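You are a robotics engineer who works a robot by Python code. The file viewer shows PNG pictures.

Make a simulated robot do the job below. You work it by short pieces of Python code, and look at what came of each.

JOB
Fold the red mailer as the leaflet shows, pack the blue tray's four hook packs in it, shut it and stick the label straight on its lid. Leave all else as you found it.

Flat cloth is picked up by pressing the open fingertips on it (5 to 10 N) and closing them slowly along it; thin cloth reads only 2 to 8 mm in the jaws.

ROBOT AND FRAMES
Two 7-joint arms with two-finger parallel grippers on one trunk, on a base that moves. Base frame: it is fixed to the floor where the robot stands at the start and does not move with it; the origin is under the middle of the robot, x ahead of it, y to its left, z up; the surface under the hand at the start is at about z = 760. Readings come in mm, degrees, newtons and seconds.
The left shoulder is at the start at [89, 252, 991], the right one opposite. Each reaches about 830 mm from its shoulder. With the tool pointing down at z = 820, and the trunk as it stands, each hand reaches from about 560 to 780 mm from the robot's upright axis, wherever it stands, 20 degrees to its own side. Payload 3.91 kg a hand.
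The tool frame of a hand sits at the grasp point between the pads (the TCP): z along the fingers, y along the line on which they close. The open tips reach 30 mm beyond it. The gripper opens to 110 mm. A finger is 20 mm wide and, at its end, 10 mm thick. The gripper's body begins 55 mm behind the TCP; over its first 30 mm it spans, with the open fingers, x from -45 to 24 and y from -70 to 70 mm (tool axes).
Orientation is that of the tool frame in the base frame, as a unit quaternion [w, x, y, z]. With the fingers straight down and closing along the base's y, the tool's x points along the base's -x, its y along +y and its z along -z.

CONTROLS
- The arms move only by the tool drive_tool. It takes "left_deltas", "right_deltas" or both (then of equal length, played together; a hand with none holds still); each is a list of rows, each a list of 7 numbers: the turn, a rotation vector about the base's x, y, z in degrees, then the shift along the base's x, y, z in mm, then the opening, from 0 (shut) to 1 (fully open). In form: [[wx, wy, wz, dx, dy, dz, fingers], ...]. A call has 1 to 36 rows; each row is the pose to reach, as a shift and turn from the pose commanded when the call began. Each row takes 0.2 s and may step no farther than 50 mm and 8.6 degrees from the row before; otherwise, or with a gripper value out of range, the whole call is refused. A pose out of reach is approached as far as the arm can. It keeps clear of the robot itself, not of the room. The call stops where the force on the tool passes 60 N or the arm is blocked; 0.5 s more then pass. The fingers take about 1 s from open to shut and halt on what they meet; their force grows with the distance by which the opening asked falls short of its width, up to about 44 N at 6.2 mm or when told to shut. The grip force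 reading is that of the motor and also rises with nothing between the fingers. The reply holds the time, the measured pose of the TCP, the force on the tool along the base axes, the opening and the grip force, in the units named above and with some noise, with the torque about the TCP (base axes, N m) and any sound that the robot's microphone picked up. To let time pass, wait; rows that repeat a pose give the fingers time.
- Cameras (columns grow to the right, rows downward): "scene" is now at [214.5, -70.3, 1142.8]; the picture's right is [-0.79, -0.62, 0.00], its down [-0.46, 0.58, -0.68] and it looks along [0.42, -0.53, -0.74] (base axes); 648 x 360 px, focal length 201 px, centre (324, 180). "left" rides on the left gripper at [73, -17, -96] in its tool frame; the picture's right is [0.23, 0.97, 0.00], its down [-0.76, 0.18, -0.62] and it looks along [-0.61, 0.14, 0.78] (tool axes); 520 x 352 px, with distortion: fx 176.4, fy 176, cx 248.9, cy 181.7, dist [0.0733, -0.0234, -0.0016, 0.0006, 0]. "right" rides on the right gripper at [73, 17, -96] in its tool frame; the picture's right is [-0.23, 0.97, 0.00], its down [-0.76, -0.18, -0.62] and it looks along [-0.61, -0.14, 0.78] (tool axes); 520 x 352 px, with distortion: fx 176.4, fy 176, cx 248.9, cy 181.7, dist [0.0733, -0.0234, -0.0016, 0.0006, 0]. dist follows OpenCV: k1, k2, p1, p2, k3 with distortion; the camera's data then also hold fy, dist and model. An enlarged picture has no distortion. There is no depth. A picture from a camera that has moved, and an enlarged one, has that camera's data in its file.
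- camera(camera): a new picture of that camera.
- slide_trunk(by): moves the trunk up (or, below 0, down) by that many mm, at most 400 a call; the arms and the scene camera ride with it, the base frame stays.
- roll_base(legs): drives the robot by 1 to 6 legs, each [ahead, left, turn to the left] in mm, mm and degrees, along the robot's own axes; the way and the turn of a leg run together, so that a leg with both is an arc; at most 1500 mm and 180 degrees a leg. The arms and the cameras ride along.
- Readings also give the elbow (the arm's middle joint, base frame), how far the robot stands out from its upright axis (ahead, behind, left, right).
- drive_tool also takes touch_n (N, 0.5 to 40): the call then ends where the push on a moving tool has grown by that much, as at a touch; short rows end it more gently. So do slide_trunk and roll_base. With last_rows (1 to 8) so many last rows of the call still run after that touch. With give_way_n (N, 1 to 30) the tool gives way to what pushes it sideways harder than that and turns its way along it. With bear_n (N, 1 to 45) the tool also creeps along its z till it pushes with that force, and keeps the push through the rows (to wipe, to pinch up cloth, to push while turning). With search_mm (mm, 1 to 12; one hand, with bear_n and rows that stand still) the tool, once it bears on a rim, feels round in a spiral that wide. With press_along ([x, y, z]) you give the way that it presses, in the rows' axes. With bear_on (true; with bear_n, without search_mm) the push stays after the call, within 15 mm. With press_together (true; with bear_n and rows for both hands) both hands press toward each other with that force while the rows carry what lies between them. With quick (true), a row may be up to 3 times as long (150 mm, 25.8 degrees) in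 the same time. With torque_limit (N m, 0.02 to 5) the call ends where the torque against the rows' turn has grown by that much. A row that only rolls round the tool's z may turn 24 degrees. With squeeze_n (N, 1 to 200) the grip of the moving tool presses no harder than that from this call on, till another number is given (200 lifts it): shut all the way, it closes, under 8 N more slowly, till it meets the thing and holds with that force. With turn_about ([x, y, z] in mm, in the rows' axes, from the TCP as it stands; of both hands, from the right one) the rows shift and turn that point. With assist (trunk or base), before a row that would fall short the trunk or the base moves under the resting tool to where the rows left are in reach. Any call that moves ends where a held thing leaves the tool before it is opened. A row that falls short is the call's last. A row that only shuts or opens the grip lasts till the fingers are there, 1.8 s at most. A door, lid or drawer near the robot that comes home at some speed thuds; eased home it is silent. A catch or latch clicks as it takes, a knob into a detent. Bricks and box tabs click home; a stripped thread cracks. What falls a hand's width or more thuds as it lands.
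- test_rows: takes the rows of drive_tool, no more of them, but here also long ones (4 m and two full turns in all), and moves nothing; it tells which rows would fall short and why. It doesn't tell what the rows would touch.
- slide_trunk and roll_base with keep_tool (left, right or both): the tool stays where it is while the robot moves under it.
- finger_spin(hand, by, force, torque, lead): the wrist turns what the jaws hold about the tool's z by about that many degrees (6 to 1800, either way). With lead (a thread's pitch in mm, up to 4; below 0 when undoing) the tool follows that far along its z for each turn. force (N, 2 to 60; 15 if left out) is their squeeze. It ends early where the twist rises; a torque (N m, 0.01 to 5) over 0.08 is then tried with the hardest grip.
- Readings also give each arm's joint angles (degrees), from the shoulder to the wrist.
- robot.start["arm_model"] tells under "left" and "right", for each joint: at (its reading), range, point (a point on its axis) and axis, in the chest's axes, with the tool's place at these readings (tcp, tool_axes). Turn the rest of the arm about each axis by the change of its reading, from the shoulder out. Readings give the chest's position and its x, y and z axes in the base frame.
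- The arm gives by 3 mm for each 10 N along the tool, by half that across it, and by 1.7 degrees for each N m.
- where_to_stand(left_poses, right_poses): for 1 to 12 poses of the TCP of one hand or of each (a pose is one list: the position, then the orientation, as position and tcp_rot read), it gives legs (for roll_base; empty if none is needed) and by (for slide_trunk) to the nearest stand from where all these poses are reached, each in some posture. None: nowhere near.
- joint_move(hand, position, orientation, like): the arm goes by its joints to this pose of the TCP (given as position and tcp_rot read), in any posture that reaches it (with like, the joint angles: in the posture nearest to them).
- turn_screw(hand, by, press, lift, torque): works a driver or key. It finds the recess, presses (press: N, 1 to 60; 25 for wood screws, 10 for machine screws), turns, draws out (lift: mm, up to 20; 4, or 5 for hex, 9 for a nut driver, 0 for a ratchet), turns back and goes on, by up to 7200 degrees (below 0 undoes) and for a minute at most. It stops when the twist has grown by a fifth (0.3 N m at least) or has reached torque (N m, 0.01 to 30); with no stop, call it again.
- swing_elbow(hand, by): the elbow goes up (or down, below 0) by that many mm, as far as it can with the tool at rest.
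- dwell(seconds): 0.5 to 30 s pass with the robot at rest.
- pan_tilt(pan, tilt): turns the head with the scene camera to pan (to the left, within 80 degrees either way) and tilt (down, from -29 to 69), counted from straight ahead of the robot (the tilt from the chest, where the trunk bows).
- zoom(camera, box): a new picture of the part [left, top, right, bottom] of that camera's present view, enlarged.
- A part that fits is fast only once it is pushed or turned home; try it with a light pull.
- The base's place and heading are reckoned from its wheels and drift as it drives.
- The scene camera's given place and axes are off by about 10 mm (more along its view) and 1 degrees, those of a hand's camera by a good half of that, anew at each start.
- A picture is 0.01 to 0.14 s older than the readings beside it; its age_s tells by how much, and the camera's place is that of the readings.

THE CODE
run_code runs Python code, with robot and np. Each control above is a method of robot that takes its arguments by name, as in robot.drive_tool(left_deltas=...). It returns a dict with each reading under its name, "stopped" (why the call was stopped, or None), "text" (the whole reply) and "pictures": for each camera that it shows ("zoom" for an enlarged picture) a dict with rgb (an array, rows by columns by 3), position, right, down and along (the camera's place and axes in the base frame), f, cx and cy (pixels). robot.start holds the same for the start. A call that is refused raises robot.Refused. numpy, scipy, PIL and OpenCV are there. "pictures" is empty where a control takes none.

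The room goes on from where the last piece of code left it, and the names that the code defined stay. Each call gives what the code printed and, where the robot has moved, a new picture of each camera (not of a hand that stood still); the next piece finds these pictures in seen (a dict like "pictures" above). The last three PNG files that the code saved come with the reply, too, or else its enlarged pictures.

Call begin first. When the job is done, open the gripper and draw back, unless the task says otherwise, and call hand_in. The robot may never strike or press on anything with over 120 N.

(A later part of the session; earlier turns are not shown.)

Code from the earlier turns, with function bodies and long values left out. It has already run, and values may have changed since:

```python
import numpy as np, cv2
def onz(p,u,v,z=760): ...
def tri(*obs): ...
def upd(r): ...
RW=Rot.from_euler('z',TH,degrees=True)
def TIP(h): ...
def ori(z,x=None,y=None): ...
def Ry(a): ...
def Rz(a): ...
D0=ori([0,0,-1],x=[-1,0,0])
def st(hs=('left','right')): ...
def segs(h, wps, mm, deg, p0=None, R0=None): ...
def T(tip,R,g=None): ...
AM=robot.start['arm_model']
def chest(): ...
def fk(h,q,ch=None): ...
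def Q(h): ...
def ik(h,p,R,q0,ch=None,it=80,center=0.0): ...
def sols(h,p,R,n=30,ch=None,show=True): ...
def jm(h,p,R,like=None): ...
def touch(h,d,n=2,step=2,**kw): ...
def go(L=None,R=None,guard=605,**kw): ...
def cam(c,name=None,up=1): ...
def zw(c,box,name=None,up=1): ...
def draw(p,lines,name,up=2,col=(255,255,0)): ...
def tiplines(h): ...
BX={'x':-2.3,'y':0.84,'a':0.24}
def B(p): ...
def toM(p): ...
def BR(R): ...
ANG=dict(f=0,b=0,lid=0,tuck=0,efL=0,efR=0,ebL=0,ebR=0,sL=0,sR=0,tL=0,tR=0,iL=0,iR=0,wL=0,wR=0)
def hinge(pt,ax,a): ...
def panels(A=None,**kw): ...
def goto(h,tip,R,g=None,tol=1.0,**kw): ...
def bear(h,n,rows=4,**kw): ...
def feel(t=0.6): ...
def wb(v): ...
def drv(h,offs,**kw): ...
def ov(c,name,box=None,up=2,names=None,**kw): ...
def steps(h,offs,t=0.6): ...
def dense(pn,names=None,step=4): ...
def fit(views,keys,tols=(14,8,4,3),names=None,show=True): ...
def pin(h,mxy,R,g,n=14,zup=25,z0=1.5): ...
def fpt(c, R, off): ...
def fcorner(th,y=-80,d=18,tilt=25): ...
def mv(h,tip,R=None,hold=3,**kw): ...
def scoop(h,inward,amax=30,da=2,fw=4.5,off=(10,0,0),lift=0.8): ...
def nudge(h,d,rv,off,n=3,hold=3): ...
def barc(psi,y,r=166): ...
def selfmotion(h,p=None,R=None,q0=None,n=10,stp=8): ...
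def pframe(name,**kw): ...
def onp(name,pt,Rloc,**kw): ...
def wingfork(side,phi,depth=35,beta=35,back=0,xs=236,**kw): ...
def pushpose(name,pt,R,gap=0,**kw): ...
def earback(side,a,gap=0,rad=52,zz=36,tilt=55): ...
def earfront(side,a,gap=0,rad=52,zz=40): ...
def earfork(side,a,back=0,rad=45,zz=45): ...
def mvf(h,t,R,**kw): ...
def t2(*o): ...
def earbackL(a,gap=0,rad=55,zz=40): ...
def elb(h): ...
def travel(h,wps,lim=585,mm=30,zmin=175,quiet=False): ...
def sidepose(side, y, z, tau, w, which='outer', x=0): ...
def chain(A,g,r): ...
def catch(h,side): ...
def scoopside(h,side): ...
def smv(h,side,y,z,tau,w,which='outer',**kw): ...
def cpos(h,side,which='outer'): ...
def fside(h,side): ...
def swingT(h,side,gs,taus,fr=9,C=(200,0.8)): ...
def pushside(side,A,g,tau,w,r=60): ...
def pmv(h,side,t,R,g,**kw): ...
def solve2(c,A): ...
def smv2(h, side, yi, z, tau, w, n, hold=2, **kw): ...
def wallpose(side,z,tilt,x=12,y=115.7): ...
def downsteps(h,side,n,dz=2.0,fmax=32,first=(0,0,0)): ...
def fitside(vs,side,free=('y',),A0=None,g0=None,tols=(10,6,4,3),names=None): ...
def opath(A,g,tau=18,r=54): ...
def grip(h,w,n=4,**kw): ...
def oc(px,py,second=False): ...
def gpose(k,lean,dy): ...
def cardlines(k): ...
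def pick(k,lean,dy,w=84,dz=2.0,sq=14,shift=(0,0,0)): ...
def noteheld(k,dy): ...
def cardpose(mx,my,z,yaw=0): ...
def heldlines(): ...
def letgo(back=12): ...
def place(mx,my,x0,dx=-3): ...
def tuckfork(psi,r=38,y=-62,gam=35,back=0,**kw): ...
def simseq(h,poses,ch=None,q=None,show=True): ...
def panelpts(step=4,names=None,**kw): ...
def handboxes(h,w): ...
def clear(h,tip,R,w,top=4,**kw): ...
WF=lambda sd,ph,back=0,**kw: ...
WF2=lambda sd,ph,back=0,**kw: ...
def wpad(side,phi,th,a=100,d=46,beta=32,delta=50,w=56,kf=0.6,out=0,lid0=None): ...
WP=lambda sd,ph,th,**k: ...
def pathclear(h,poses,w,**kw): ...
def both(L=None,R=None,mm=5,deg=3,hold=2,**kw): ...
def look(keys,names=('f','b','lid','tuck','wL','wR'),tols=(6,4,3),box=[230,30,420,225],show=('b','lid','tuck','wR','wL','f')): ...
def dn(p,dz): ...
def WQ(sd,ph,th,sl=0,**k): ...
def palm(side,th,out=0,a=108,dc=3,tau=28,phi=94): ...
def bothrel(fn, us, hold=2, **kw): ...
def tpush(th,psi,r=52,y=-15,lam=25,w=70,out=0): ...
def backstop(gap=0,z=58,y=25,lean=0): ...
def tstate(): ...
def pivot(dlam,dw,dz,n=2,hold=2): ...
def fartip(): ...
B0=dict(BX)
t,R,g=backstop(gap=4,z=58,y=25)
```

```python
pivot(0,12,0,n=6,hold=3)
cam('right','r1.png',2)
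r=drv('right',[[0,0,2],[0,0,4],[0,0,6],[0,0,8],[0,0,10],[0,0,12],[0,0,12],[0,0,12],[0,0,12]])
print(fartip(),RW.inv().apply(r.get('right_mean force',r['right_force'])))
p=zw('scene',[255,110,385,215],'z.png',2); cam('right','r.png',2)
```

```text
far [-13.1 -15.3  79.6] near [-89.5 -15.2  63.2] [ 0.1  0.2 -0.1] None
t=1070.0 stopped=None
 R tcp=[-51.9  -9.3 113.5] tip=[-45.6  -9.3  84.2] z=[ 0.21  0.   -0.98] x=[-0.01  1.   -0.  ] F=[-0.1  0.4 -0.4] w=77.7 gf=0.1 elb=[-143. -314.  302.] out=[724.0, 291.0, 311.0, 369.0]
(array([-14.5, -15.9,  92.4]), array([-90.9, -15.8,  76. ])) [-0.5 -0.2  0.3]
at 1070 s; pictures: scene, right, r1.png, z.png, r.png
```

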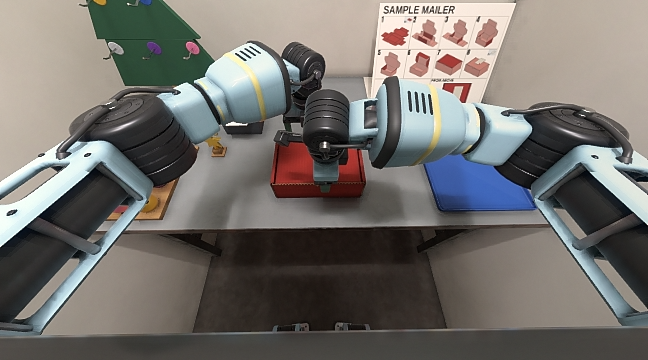

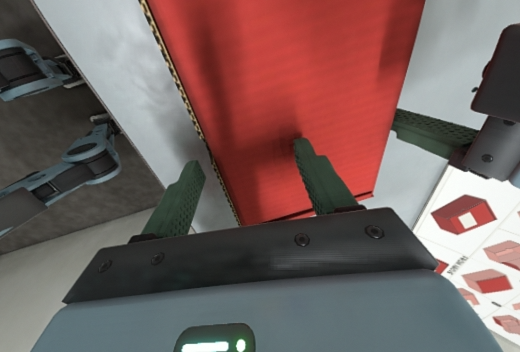

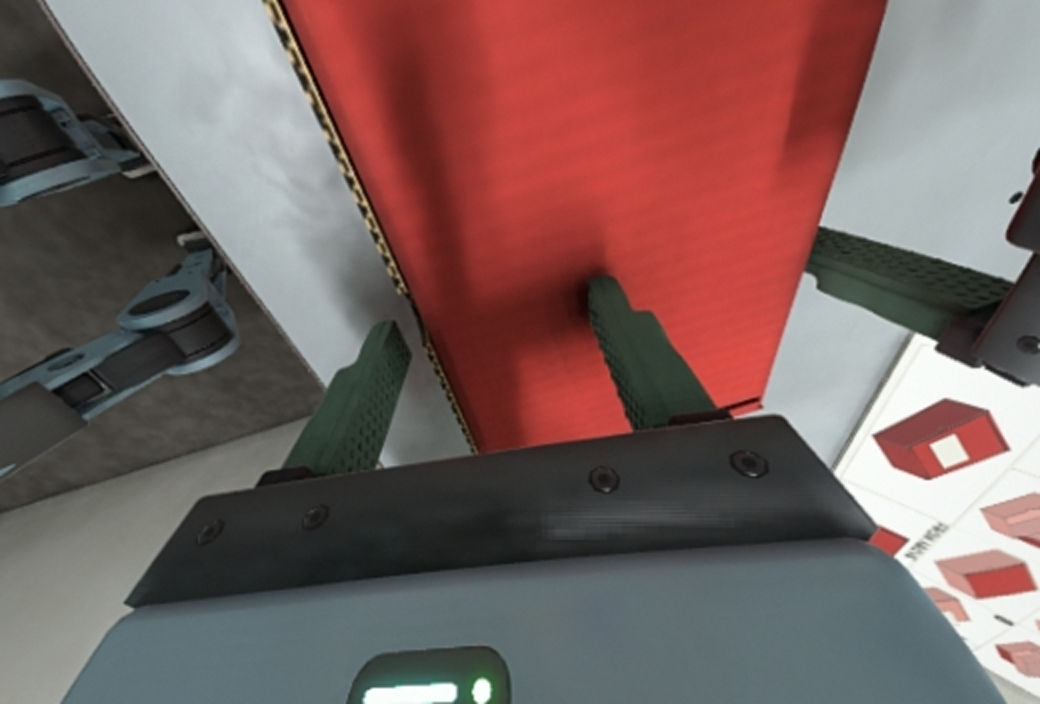

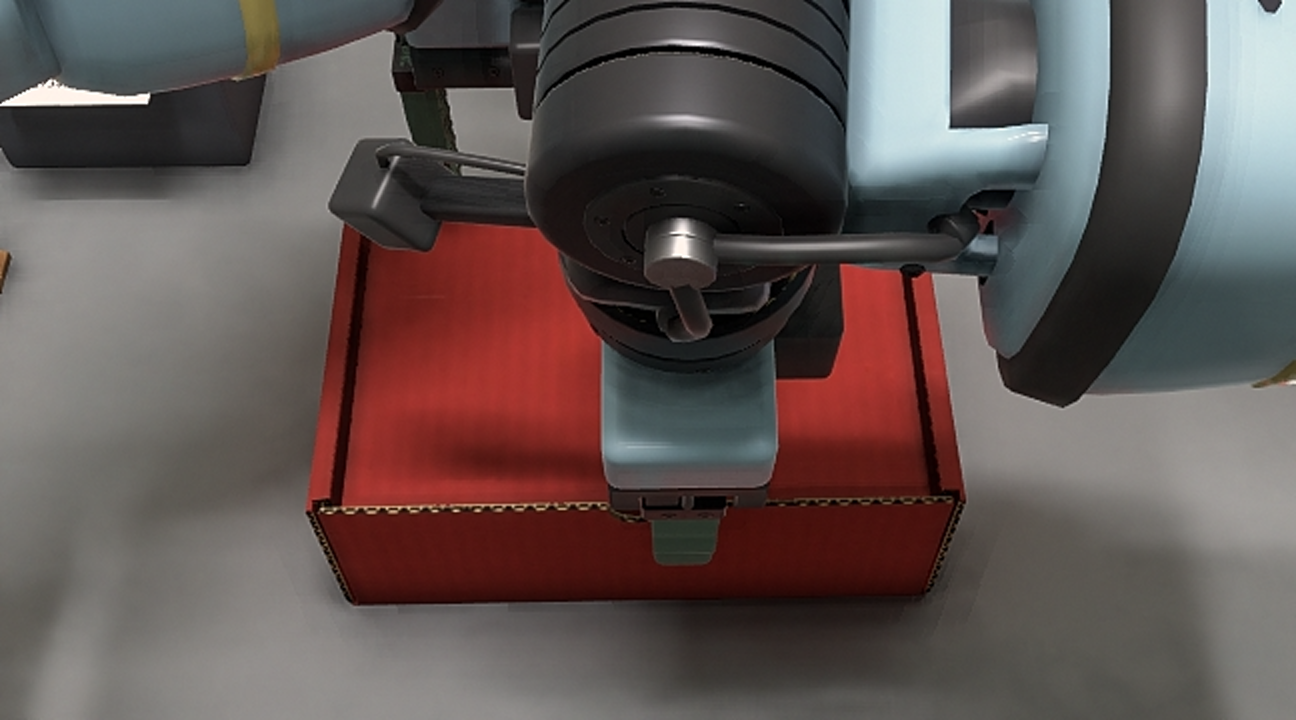

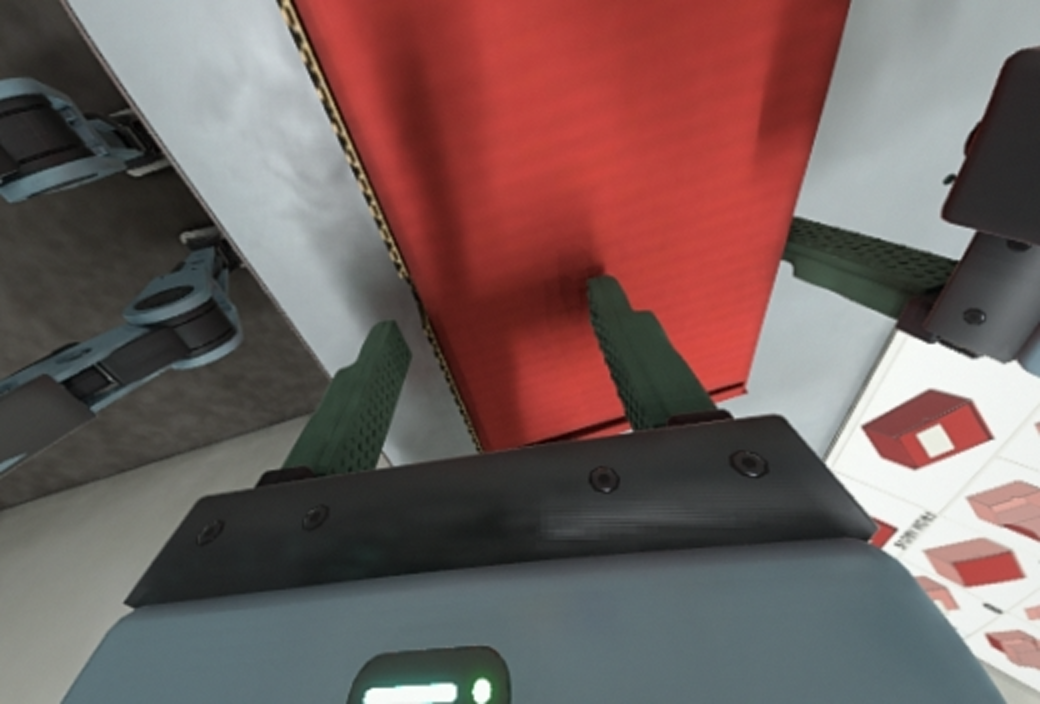

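```python
drv('left',[[2,0,0],[4,0,2],[6,0,10],[6,0,30],[6,0,55],[6,0,80],[6,0,100],[6,0,100]])
drv('right',[[-2,0,8],[-3,0,25],[-3,0,50],[-3,0,70],[-3,0,70]])
travel('right',[T([-30,-190,170],Rz(-60)*D0,100/110)])
travel('left',[T([90,262,165],Rz(180)*D0,100/110)])
p=zw('scene',[195,70,395,215],'z.png',2); pl=cam('left','l.png',2); pr=cam('right','r.png',2)
```

```text
t=1071.8 stopped=None
 L tcp=[101.5  33.9 190.3] tip=[101.5  33.7 160.3] z=[ 0.   -0.01 -1.  ] x=[1.   0.01 0.  ] F=[0.9 0.1 0.2] w=100.6 gf=0.1 elb=[-132.  241.  360.] out=[728.0, 291.0, 313.0, 369.0]
t=1073.0 stopped=None
 R tcp=[-54.  -10.6 182.7] tip=[-47.8 -10.6 153.4] z=[ 0.21  0.   -0.98] x=[-0.01  1.    0.  ] F=[-0.3 -0.5 -0.4] w=77.7 gf=0.0 elb=[-137. -314.  338.] out=[728.0, 291.0, 313.0, 373.0]
t=1075.2 stopped=None
 R tcp=[ -30.7 -189.2  200.9] tip=[ -30.5 -189.3  170.9] z=[ 0.01 -0.   -1.  ] x=[-0.5   0.87 -0.01] F=[ 0.5  0.3 -0.9] w=99.9 gf=0.1 elb=[-195. -450.  351.] out=[729.0, 291.0, 313.0, 520.0]
t=1077.7 stopped=None
 L tcp=[ 89.6 262.1 194.5] tip=[ 89.5 262.  164.5] z=[-0. -0. -1.] x=[ 1.  0. -0.] F=[ 0.9  0.2 -0.4] w=100.6 gf=0.1 elb=[-172.  417.  361.] out=[720.0, 291.0, 489.0, 520.0]
at 1078 s; pictures: scene, right, left, z.png, l.png, r.png
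```

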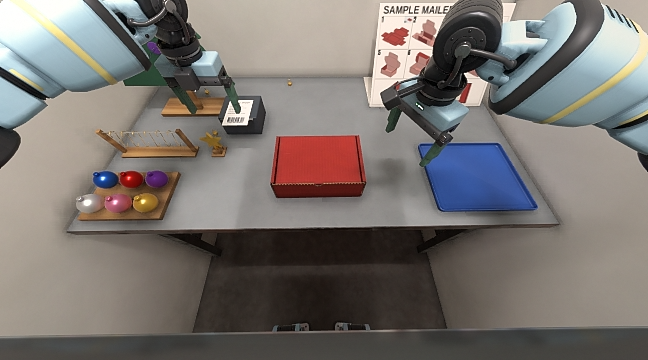

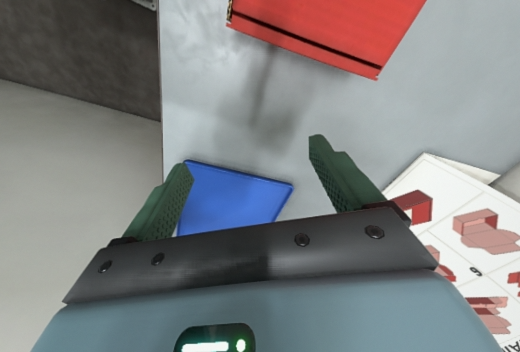

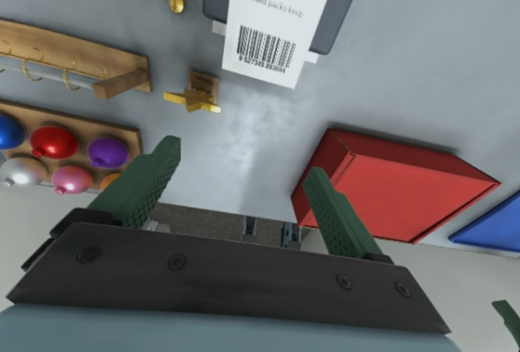

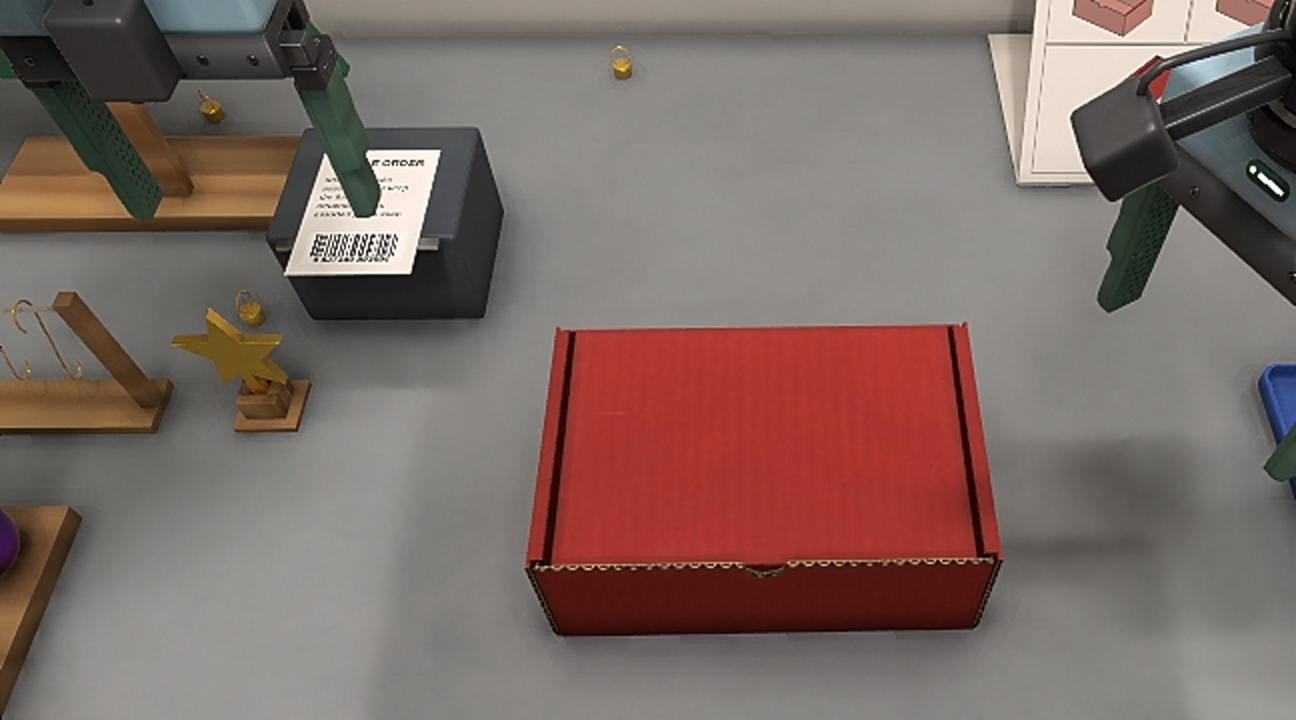

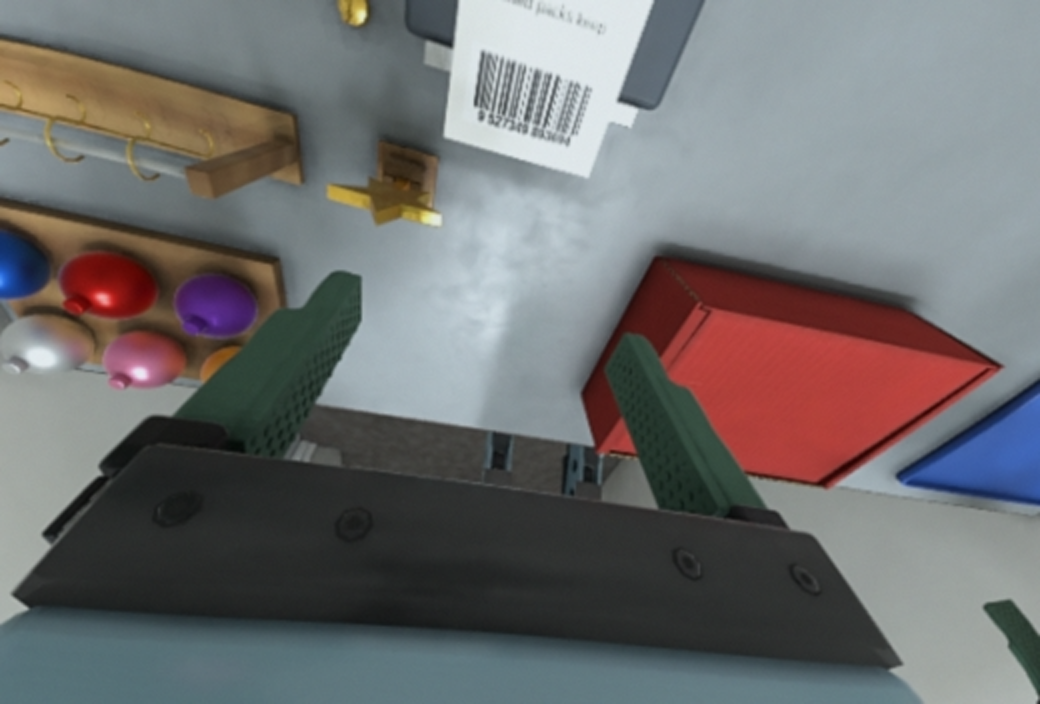

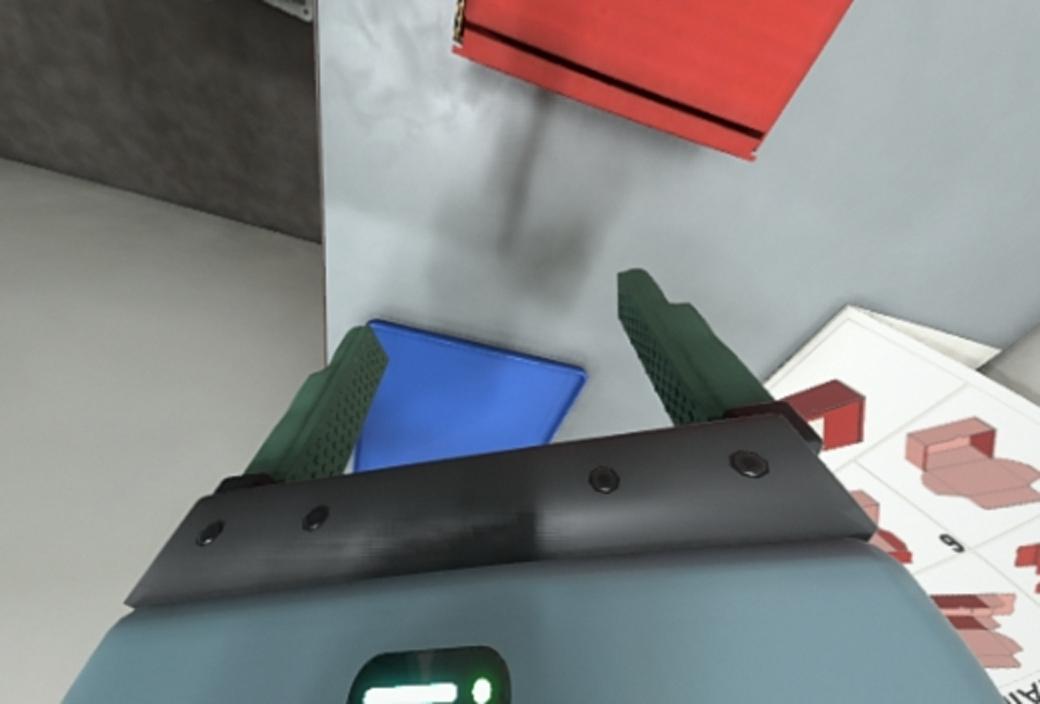

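```python
travel('right',[T([-60,-330,170],Rz(-60)*D0,100/110)])
pL1=zw('left',[180,0,360,110],'l1.png',2)
p=zw('scene',[365,40,520,115],'z.png',2)
travel('left',[T([140,170,150],Rz(180)*D0,100/110)])
pL2=cam('left','l2.png',2)
```

```text
>> right hand out of reach, approached as far as the arm can: row 1
  >> right hand out of reach, approached as far as the arm can: row 1
  >> right hand out of reach, approached as far as the arm can: row 1
t=1084.1 stopped=None
 R tcp=[ -61.3 -329.6  198.5] tip=[ -61.4 -329.7  168.5] z=[-0. -0. -1.] x=[-0.5   0.86 -0.  ] F=[-0.9 -0.1 -0.1] w=99.9 gf=0.1 elb=[-283. -519.  297.] out=[720.0, 291.0, 488.0, 603.0]
t=1085.3 stopped=None
 L tcp=[137.8 169.3 179.5] tip=[137.7 169.3 149.5] z=[-0.  0. -1.] x=[ 1.  0. -0.] F=[-0.6 -0.7  0.7] w=100.6 gf=0.0 elb=[-134.  312.  359.] out=[766.0, 291.0, 383.0, 603.0]
at 1085 s; pictures: scene, right, left, l1.png, z.png, l2.png
```

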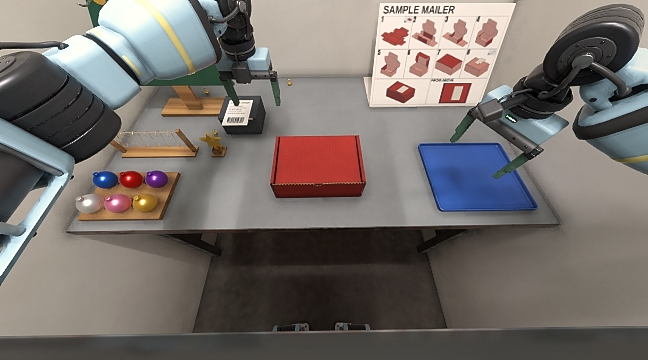

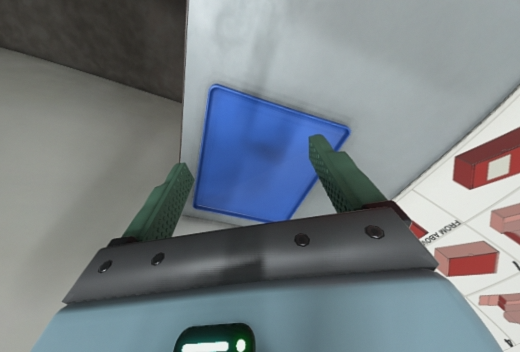

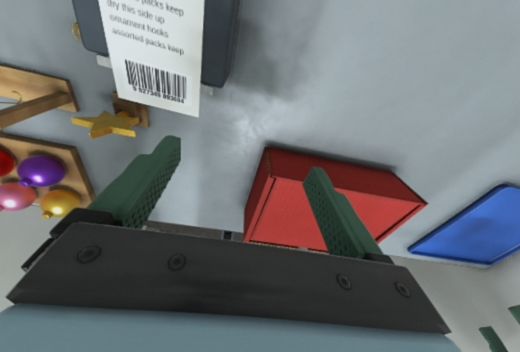

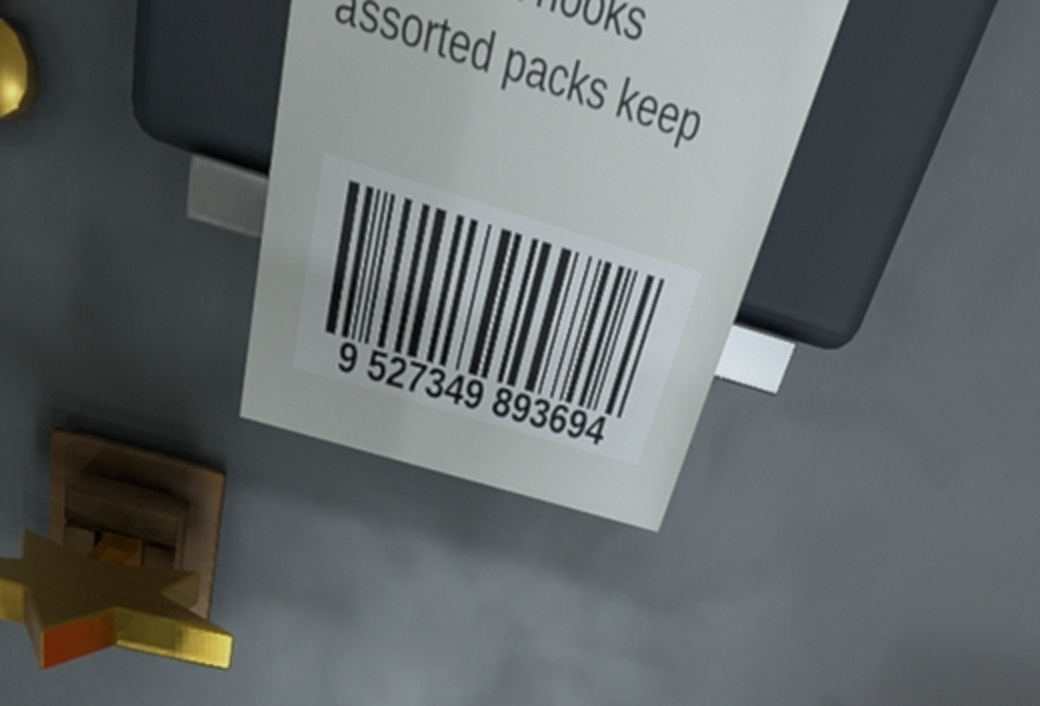

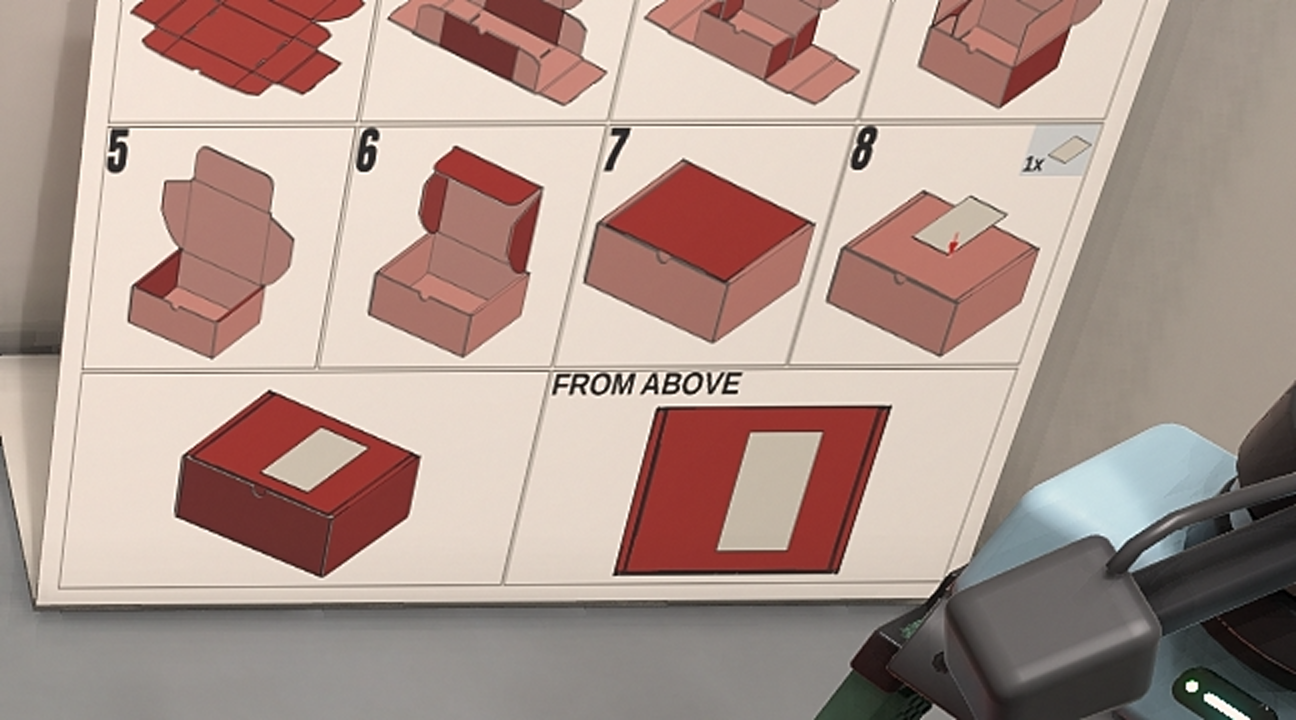

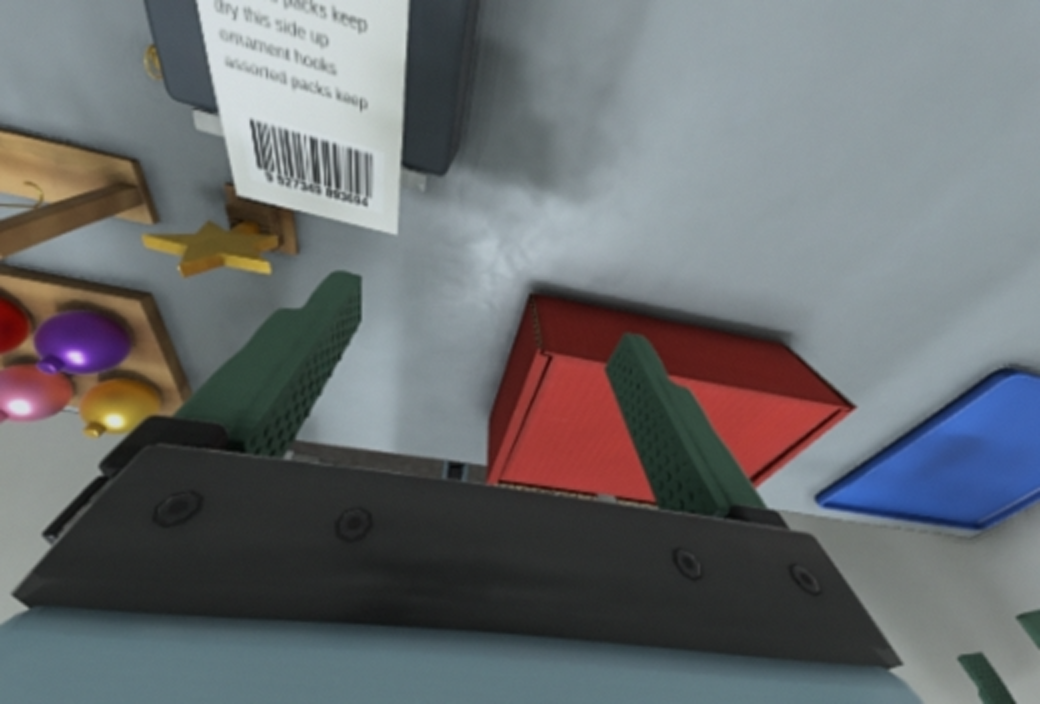

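```python
pL2=zw('left',[70,10,250,130],'l2.png',2)
print(pL1['rgb'].shape,pL2['rgb'].shape)
ps_=zw('scene',[200,85,280,140],'z.png',2)
print(ps_['rgb'].shape)
```

```text
(353, 520, 3) (353, 520, 3)
(360, 648, 3)
at 1085 s; pictures: l2.png, z.png
```

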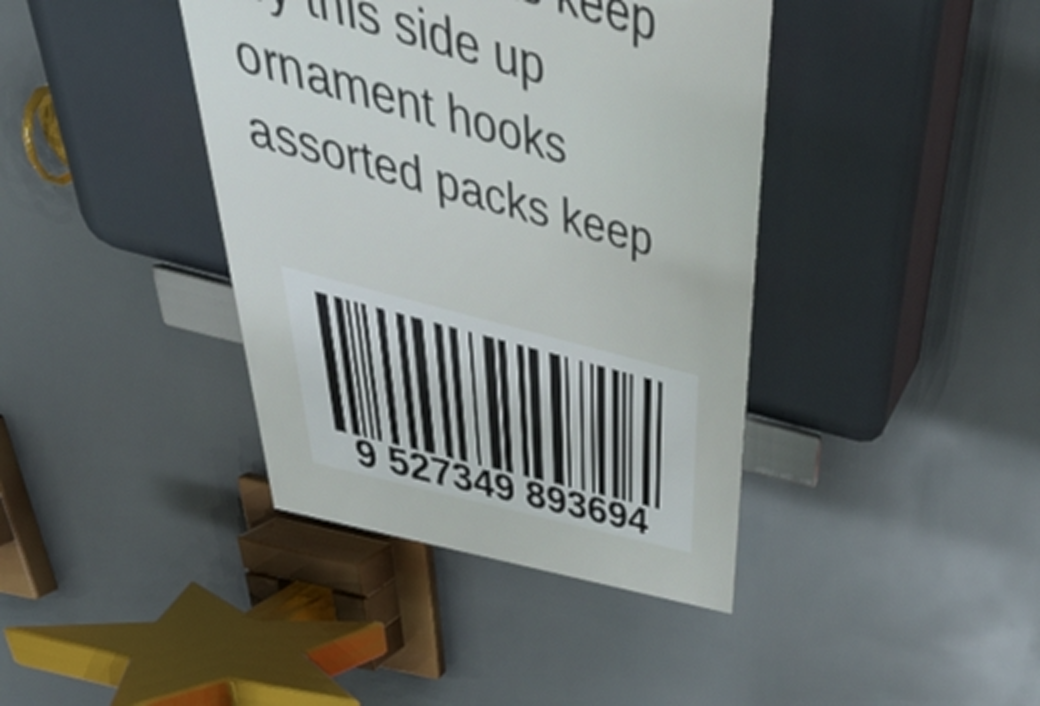

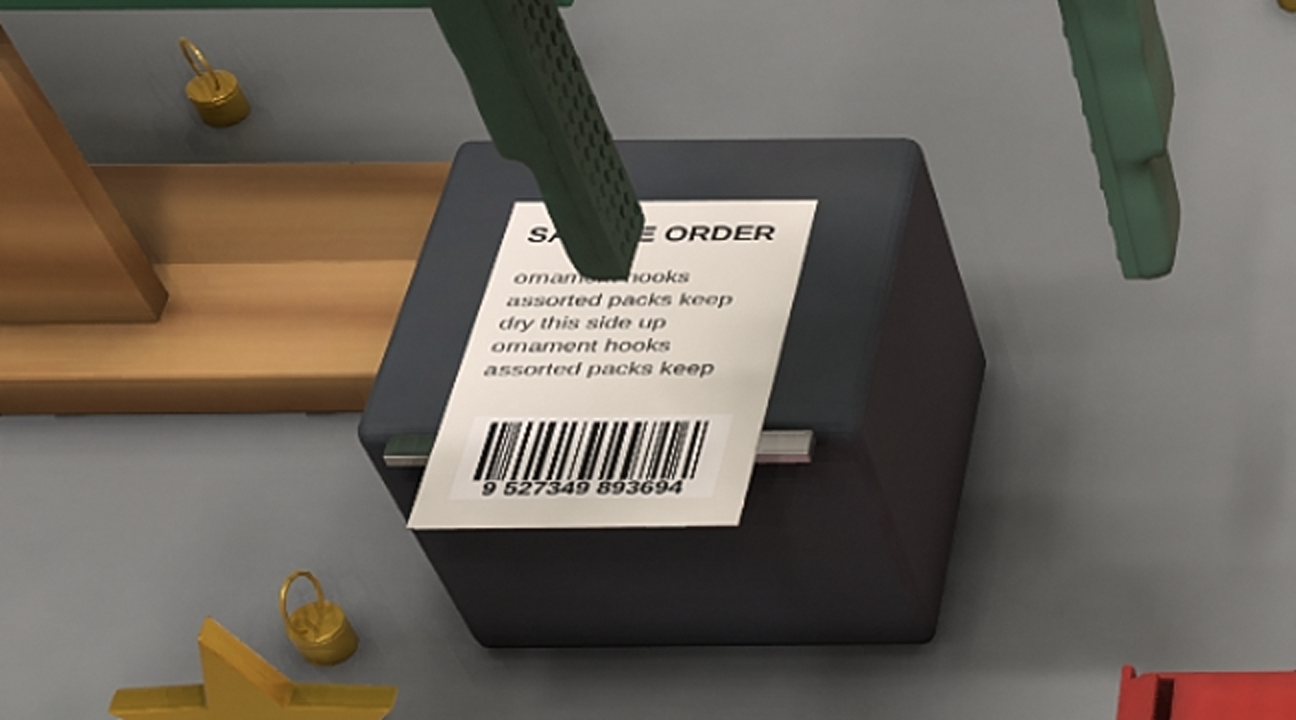

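```python
H=lambda p,u,v:(p,(u+.5)/2-.5,(v+.5)/2-.5)
obs={'NL':[(pL1,241,416),(pL2,274,508),(ps_,407,527)],
     'NR':[(pL1,659,531),(pL2,733,612),(ps_,739,525)],
     'plateR':[(pL1,778,394),(pL2,818,485),(ps_,812,453)],
     'plateL':[(pL1,187,216),(pL2,164,325),(ps_,384,456)]}
LP={}
for k,o in obs.items():
    a,e=tri(*[H(*x) for x in o]);b,e2=tri(*[H(*x) for x in o[:2]]);LP[k]=b
    print(k,a,np.round(e,1),'hand only',b,np.round(e2,1))
for z in(70,72,74):
    print(z,[onz(*H(ps_,u,v),z) for u,v in[(515,201),(818,200),(407,527),(739,525)]])
print('star',tri(H(pL1,231,638),H(pL2,386,622)),tri(H(pL1,43,667),H(pL2,168,720)))
```

```text
NL [136.2 300.   73.2] [0.5 0.5 0.2] hand only [136.2 300.   73. ] [0.5 0.5]
NR [136.8 223.9  72.7] [0.4 0.5 0.2] hand only [136.6 223.8  72.1] [0.4 0.4]
plateR [161.3 211.9  71.5] [0.6 0.6 0.3] hand only [161.  211.8  70.1] [0.5 0.5]
plateL [160.3 311.9  72.4] [0.6 0.6 0. ] hand only [160.2 312.   72.1] [0.6 0.6]
70 [array([254.9, 303.5,  70. ]), array([254.9, 226.5,  70. ]), array([139.5, 302.4,  70. ]), array([139.6, 225.5,  70. ])]
72 [array([252.3, 302.1,  72. ]), array([252.3, 225.5,  72. ]), array([137.4, 301.1,  72. ]), array([137.6, 224.5,  72. ])]
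74 [array([249.7, 300.7,  74. ]), array([249.7, 224.4,  74. ]), array([135.3, 299.7,  74. ]), array([135.5, 223.5,  74. ])]
star (array([ 93.9, 302. ,  33.7]), [6.702623496214349, 6.702623496214483]) (array([ 81.9, 334.7,  61.3]), [0.6930719695820903, 0.6930719695820686])
at 1085 s; pictures: none, as the robot has not moved
```

```python
def Rlab(tilt,side,yaw=0.45):
    z=Ry(tilt).apply([1,0,0]); return Rz(yaw)*ori(z,x=[0,side,0])
for side in(-1,1):
    print('side',side)
    simseq('left',[('mid',(np.array([90,220,190.]),Ry(-40)*Rz(180)*D0)),('pre',(np.array([90,250,170.]),Rlab(35,side))),('pre2',(np.array([110,262,85.]),Rlab(10,side))),('grasp',(np.array([152,262,73.]),Rlab(8,side))),('lift',(np.array([110,262,130.]),Rlab(8,side))),('over',(np.array([-36,100,140.]),Rlab(8,side))),('over2',(np.array([-36,-13,130.]),Rlab(10,side))),('place',(np.array([-36,-13,95.]),Rlab(12,side))),('out',(np.array([-80,-13,105.]),Rlab(12,side)))])
```

```text
side -1
  mid q [ 110.   47.  -84.  111. -131.   75.   67.] m 25 e 0 out 552 elb [-218.  480.  348.] wr [-51. 220. 359.]
  pre q [ 119.   53. -108.  118. -154.   62.   -2.] m 10 e 0 out 577 elb [-242.  505.  376.] wr [-90. 249. 296.]
  pre2 q [ 128.   24. -146.  109. -164.   78.   64.] m 0 e 138 out 577 elb [-153.  372.  412.] wr [-104.  192.  166.]
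  grasp q [ 125.   19. -146.   98. -164.   73.   68.] m 0 e 120 out 433 elb [-143.  349.  395.] wr [-64. 184. 146.]
  lift q [ 134.   27. -146.  114. -164.   78.   61.] m 0 e 114 out 461 elb [-164.  389.  439.] wr [-108.  201.  201.]
  over q [ 130.   -3. -146.  129. -164.  111.   67.] m 0 e 96 out 443 elb [-135.  220.  429.] wr [-256.   87.  178.]
  over2 q [ 126.  -14. -137.  114. -156.  107.   59.] m 1 e 0 out 280 elb [-146.  154.  404.] wr [-253.  -15.  168.]
  place q [ 122.  -15. -140.  110. -157.  105.   59.] m 7 e 0 out 224 elb [-146.  150.  379.] wr [-251.  -15.  141.]
  out q [ 121.  -17. -138.  116. -154.  113.   61.] m 2 e 0 out 217 elb [-150.  139.  375.] wr [-295.  -15.  151.]
side 1
  mid q [ 110.   47.  -84.  111. -131.   75.   67.] m 25 e 0 out 552 elb [-218.  480.  348.] wr [-51. 220. 359.]
  pre q [  84.   52.  -65.  118. -157.   71.  156.] m 7 e 0 out 574 elb [-266.  500.  265.] wr [-90. 249. 296.]
  pre2 q [  51.   44.  -49.  114. -164.   54.  166.] m 0 e 250 out 577 elb [-342.  470.  151.] wr [-133.  243.  155.]
  grasp q [  39.  -10.   11.   94. -164.   24.   62.] m 0 e 171 out 423 elb [-366.  204.   60.] wr [-66. 260. 104.]
  lift q [  37.  -19.   17.  110. -164.   38.   54.] m 0 e 1 out 260 elb [-382.  152.   68.] wr [-108.  260.  161.]
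  over q [  -1.  -22.  -11.  130. -164.   26.   42.] m 0 e 86 out 207 elb [-582.  122.   93.] wr [-277.  143.  133.]
  over2 q [ -11.  -22.  -21.  120. -164.   15.   26.] m 0 e 212 out 193 elb [-629.  117.  120.] wr [-326.   75.   79.]
  place q [  -8.  -22.  -16.  116. -164.   13.   26.] m 0 e 207 out 192 elb [-614.  120.  110.] wr [-312.   87.   57.]
  out q [ -21.  -22.  -26.  121. -164.    9.   23.] m 0 e 199 out 189 elb [-669.  115.  152.] wr [-375.   53.   79.]
at 1085 s; pictures: none, as the robot has not moved
```

```python
print(np.array(AM['left']['range']).tolist(),np.array(AM['right']['range']).tolist())
ch0=chest();print(ch0)
def chs(dx=0,dy=0,dz=0): return ch0[0]+[dx,dy,dz],ch0[1]
for hh in('left','right'):
  for side in(-1,1):
    for nm,t,tl in(('grasp',[152,262,73.],8),('place',[-36,-13,95.],12)):
        print(hh,side,nm);p_,R_,_=T(t,Rlab(tl,side));sols(hh,p_,R_,n=25)
```

```text
[[-66.0, 170.0], [-23.0, 147.0], [-147.0, 147.0], [2.0, 144.0], [-164.0, 164.0], [-115.0, 115.0], [-172.0, 172.0]] [[-66.0, 170.0], [-23.0, 147.0], [-147.0, 147.0], [2.0, 144.0], [-164.0, 164.0], [-115.0, 115.0], [-172.0, 172.0]]
(array([-481.3,    2.5,  384.8]), array([[ 0.9, -0. ,  0.5],
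       [ 0. ,  1. ,  0. ],
       [-0.5,  0. ,  0.9]]))
left -1 grasp
left [ 38.   3.  -2.  94.  -4. -23.  98.] margin 26 elb [-371.  273.   55.]
left [  97.   43. -111.   94.  -30.  -60. -147.] margin 25 elb [-222.  463.  277.]
left [ 59.  40. -56.  94. 144.  43.   0.] margin 20 elb [-304.  450.  156.]
left [  40.  -13.   15.   94. -159.   26. -126.] margin 5 elb [-363.  186.   64.]
left -1 place
left [ 30.  -1. -53. 110. 120.  64. -34.] margin 22 elb [-425.  222.   45.]
left [ 24.  -7. -47. 110. -63. -56. 141.] margin 16 elb [-460.  192.   47.]
left [ 106.   -0. -126.  110.    2. -110. -144.] margin 5 elb [-140.  227.  297.]
left 1 grasp
left [ 47.  30. -34.  94. -33. -34. -21.] margin 50 elb [-339.  404.  104.]
left [ 64.  42. -64.  94. -36. -46.   6.] margin 50 elb [-292.  458.  174.]
left [ 40.  16. -16.  94. -23. -26. -49.] margin 39 elb [-362.  340.   69.]
left [  92.   45. -103.   94.  149.   58. -151.] margin 15 elb [-233.  467.  260.]
left [ 41.  19. -20.  94. 154.  28. 138.] margin 10 elb [-358.  355.   75.]
left [  41.  -18.   20.   94. -154.   28.   43.] margin 5 elb [-357.  163.   72.]
left [-65. 146.  41.  94. -22. -68.  51.] margin 1 elb [-177.  422.  342.]
left 1 place
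left [ 37.   3. -59. 110. -57. -71. -29.] margin 26 elb [-391.  245.   50.]
left [ 22.  -9. -45. 110. 116.  53. 140.] margin 14 elb [-470.  183.   49.]
left [ 124.  -17. -142.  110. -154.  104. -117.] margin 5 elb [-151.  138.  389.]
left [  83.   10. -104.  110.  156.  105. -172.] margin 0 elb [-191.  285.  185.]
right -1 grasp
right -1 place
right [ 34.   7. -56. 115. -54. -68. -31.] margin 29 elb [-403. -267.   48.]
right [ 19.  -6. -41. 115. 121.  49. 135.] margin 17 elb [-485. -193.   47.]
right [ 125.  -14. -145.  115. -157.  104. -114.] margin 2 elb [-145. -150.  397.]
right [  83.   16. -104.  115.  154.  103. -172.] margin 0 elb [-195. -314.  188.]
right 1 grasp
right 1 place
right [ 28.   3. -50. 115. 123.  61. -36.] margin 26 elb [-436. -242.   43.]
right [ 20.  -5. -42. 115. -59. -51. 136.] margin 18 elb [-480. -198.   46.]
right [ 105.    6. -125.  115.   -4. -110. -147.] margin 5 elb [-141. -262.  289.]
at 1085 s; pictures: none, as the robot has not moved
```

```python
def qfor(h,t,R,q0,ch=None):
    p_,R_,_=T(t,R);return ik(h,p_,R_,np.array(q0,float),ch0 if ch is None else ch,it=60)
qa,e,m,el=qfor('left',[40,180,240],Ry(-35)*Rz(180)*D0,Q('left'));print(np.round(qa),e,m,el)
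qb,e,m,el=qfor('left',[110,220,230],Rlab(10,1),[80,45,-85,110,-30,-55,10]);print(np.round(qb),e,m,el)
for s_ in np.linspace(0,1,11):
    out=fk('left',qa+(qb-qa)*s_,ch0);Rm=out[1] if not hasattr(out[1],'as_matrix') else out[1].as_matrix()
    print(round(s_,1),'tip',np.round(out[0]+Rm@[0,0,30]),'z',np.round(Rm[:,2],2),'cam',np.round(out[0]+Rm@[73,-17,-96]),'elb',np.round(out[2][3]))
def simseq2(h,poses,q,t0,R0,ch=None):
    ch=ch0 if ch is None else ch;p0=T(t0,R0)[0]
    for lab,(t,R) in poses:
        mm_=99;er=0;mx=0
        for p,Rr,g in segs(h,[T(t,R)],25,6,p0,R0):
            q,e,m,el=ik(h,p,Rr,q,ch,it=25);mm_=min(mm_,m);er=max(er,e);mx=max(mx,abs(el[1])+72)
        p0,R0=T(t,R)[:2];pts=fk(h,q,ch)[2]
        print(' ',lab,'q',np.round(q),'m',round(mm_),'e',round(er),'out',round(mx),'elb',np.round(el),'wr',np.round(pts[5]))
simseq2('left',[('pre2',(np.array([110,262,80.]),Rlab(4,1))),('grasp',(np.array([156,262,73.]),Rlab(4,1))),('lift',(np.array([130,262,130.]),Rlab(4,1))),('over',(np.array([-36,100,140.]),Rlab(8,1))),('over2',(np.array([-36,-13,130.]),Rlab(10,1))),('place',(np.array([-36,-13,95.]),Rlab(12,1))),('out',(np.array([-80,-13,105.]),Rlab(12,1)))],qb,np.array([110,220,230.]),Rlab(10,1))
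```

```text
[ 116.   44.  -81.  117. -120.   87.   72.] 0.00023198813689790808 27.2173948804123 [-202.2  462.8  377.5]
[ 92.  50. -80. 120.  -8. -69.  -3.] 3.3444216614489326e-05 24.403930524594756 [-248.6  492.1  280.6]
0.0 tip [ 40. 180. 240.] z [ 0.6 -0.  -0.8] cam [ 28. 197. 385.] elb [-202.  463.  377.]
0.1 tip [ 11. 116. 219.] z [ 0.4 -0.3 -0.8] cam [ 23. 164. 357.] elb [-205.  466.  366.]
0.2 tip [-21.  58. 223.] z [ 0.3 -0.6 -0.8] cam [ 13. 136. 343.] elb [-208.  469.  356.]
0.3 tip [-44.  15. 249.] z [ 0.2 -0.8 -0.6] cam [  5. 119. 341.] elb [-212.  472.  345.]
0.4 tip [-49. -10. 289.] z [ 0.2 -0.9 -0.3] cam [  2. 116. 345.] elb [-216.  475.  335.]
0.5 tip [-32. -13. 329.] z [ 0.2 -1.  -0.1] cam [  8. 127. 348.] elb [-220.  478.  325.]
0.6 tip [  2.   6. 356.] z [ 0.4 -0.9  0.1] cam [ 17. 151. 343.] elb [-225.  481.  315.]
0.7 tip [ 45.  43. 361.] z [ 0.6 -0.7  0.2] cam [ 24. 184. 326.] elb [-230.  484.  306.]
0.8 tip [ 86.  96. 339.] z [ 0.8 -0.5  0.2] cam [ 22. 222. 299.] elb [-236.  487.  297.]
0.9 tip [110. 157. 292.] z [ 1.  -0.3  0. ] cam [  9. 259. 266.] elb [-242.  489.  289.]
1.0 tip [110. 220. 230.] z [ 1.   0.  -0.2] cam [-18. 292. 235.] elb [-249.  492.  281.]
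  pre2 q [ 75.  49. -85. 102. -41. -58.  21.] m 26 e 0 out 567 elb [-283.  486.  215.] wr [-109.  260.   95.]
  grasp q [ 77.  44. -84.  91. -41. -53.  23.] m 48 e 0 out 547 elb [-261.  463.  211.] wr [-63. 260.  88.]
  lift q [ 80.  50. -83. 105. -33. -57.  15.] m 39 e 0 out 563 elb [-273.  491.  237.] wr [-89. 260. 145.]
  over q [ 72.  32. -89. 129. -37. -95.  -4.] m 15 e 0 out 561 elb [-253.  407.  166.] wr [-254.   98.  171.]
  over2 q [  72.   12.  -89.  114.  -36. -100.   -8.] m 15 e 0 out 456 elb [-230.  292.  140.] wr [-253.  -15.  168.]
  place q [ 69.  12. -90. 110. -36. -97.  -4.] m 16 e 0 out 366 elb [-239.  294.  131.] wr [-251.  -15.  141.]
  out q [  67.   11.  -93.  116.  -39. -104.   -7.] m 11 e 0 out 364 elb [-249.  289.  122.] wr [-295.  -15.  151.]
at 1085 s; pictures: none, as the robot has not moved
```

```python
travel('right',[T([-20,-250,190],Rz(-60)*D0,100/110)])
travel('left',[T([90,175,220],Rz(180)*D0,40/110),T([40,180,240],Ry(-35)*Rz(180)*D0,40/110)])
print(Q('left'))
p_,R_,_=T([110,220,230],Rlab(10,1))
r=jm('left',p_,R_,like=qb)
print(r['stands out'])
```

```text
t=1086.5 stopped=None
 R tcp=[ -18.4 -248.   221. ] tip=[ -18.6 -247.8  191. ] z=[-0.01  0.01 -1.  ] x=[-0.5   0.86  0.01] F=[ 0.4 -0.6  0.1] w=99.9 gf=0.0 elb=[-216. -471.  339.] out=[766.0, 292.0, 384.0, 552.0]
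t=1089.3 stopped=None
 L tcp=[ 20.  182.3 263.5] tip=[ 37.2 182.5 239. ] z=[ 0.58  0.01 -0.82] x=[0.82 0.   0.58] F=[-0.1 -0.5 -0.4] w=44.9 gf=0.1 elb=[-200.  466.  374.] out=[573.0, 291.0, 528.0, 552.0]
[ 115.9   43.7  -80.6  117.4 -120.3   87.8   72.3]
t=1094.0 stopped=None
 L tcp=[ 81.  220.3 235.2] tip=[110.6 220.5 230. ] z=[ 0.98  0.01 -0.17] x=[-0.01  1.   -0.  ] F=[ 0.5 -0.1  1. ] w=40.6 gf=0.1 elb=[-249.  494.  274.] out=[643.0, 291.0, 557.0, 552.0]
[ 90.1  50.1 -78.  119.6  -8.  -68.6  -4.4]
[643.0, 291.0, 557.0, 552.0]
at 1094 s; pictures: scene, right, left
```

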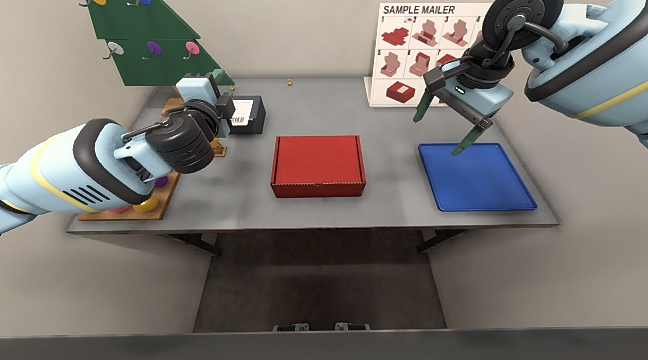

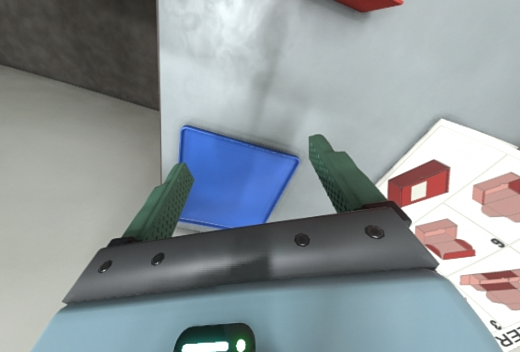

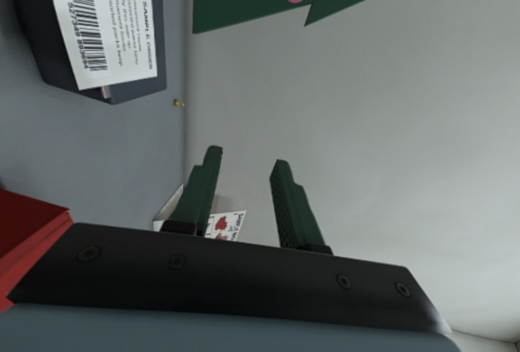

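```python
go(L=[T([100,258,150],Rlab(8,1),30/110)],mm=20,quiet=True);st(('left',));print(Q('left'))
go(L=[T([100,260,100],Rlab(6,1),30/110)],mm=12,quiet=True,touch_n=4);st(('left',));print(Q('left'))
zw('scene',[130,70,330,235],'z.png',2);cam('left','l.png',2)
```

```text
t=1095.6 stopped=None
 L tcp=[ 70.8 256.7 156.3] tip=[100.5 256.9 152.2] z=[ 0.99  0.01 -0.14] x=[-0.01  1.    0.  ] F=[ 0.3  0.8 -1. ] w=29.9 gf=0.0 elb=[-287.  507.  242.] out=[630.0, 291.0, 572.0, 552.0]
[ 79.   53.7 -79.5 114.8 -24.7 -61.2   6. ]
t=1098.2 stopped=None
 L tcp=[ 68.5 260.4  98.9] tip=[ 98.3 260.7  95.5] z=[ 0.99  0.01 -0.11] x=[-0.01  1.    0.  ] F=[0.2 1.1 0.1] w=29.9 gf=0.1 elb=[-292.  497.  220.] out=[629.0, 292.0, 563.0, 552.0]
[ 73.7  51.2 -81.3 107.5 -35.7 -58.9  14.3]
at 1098 s; pictures: scene, left, z.png, l.png
```

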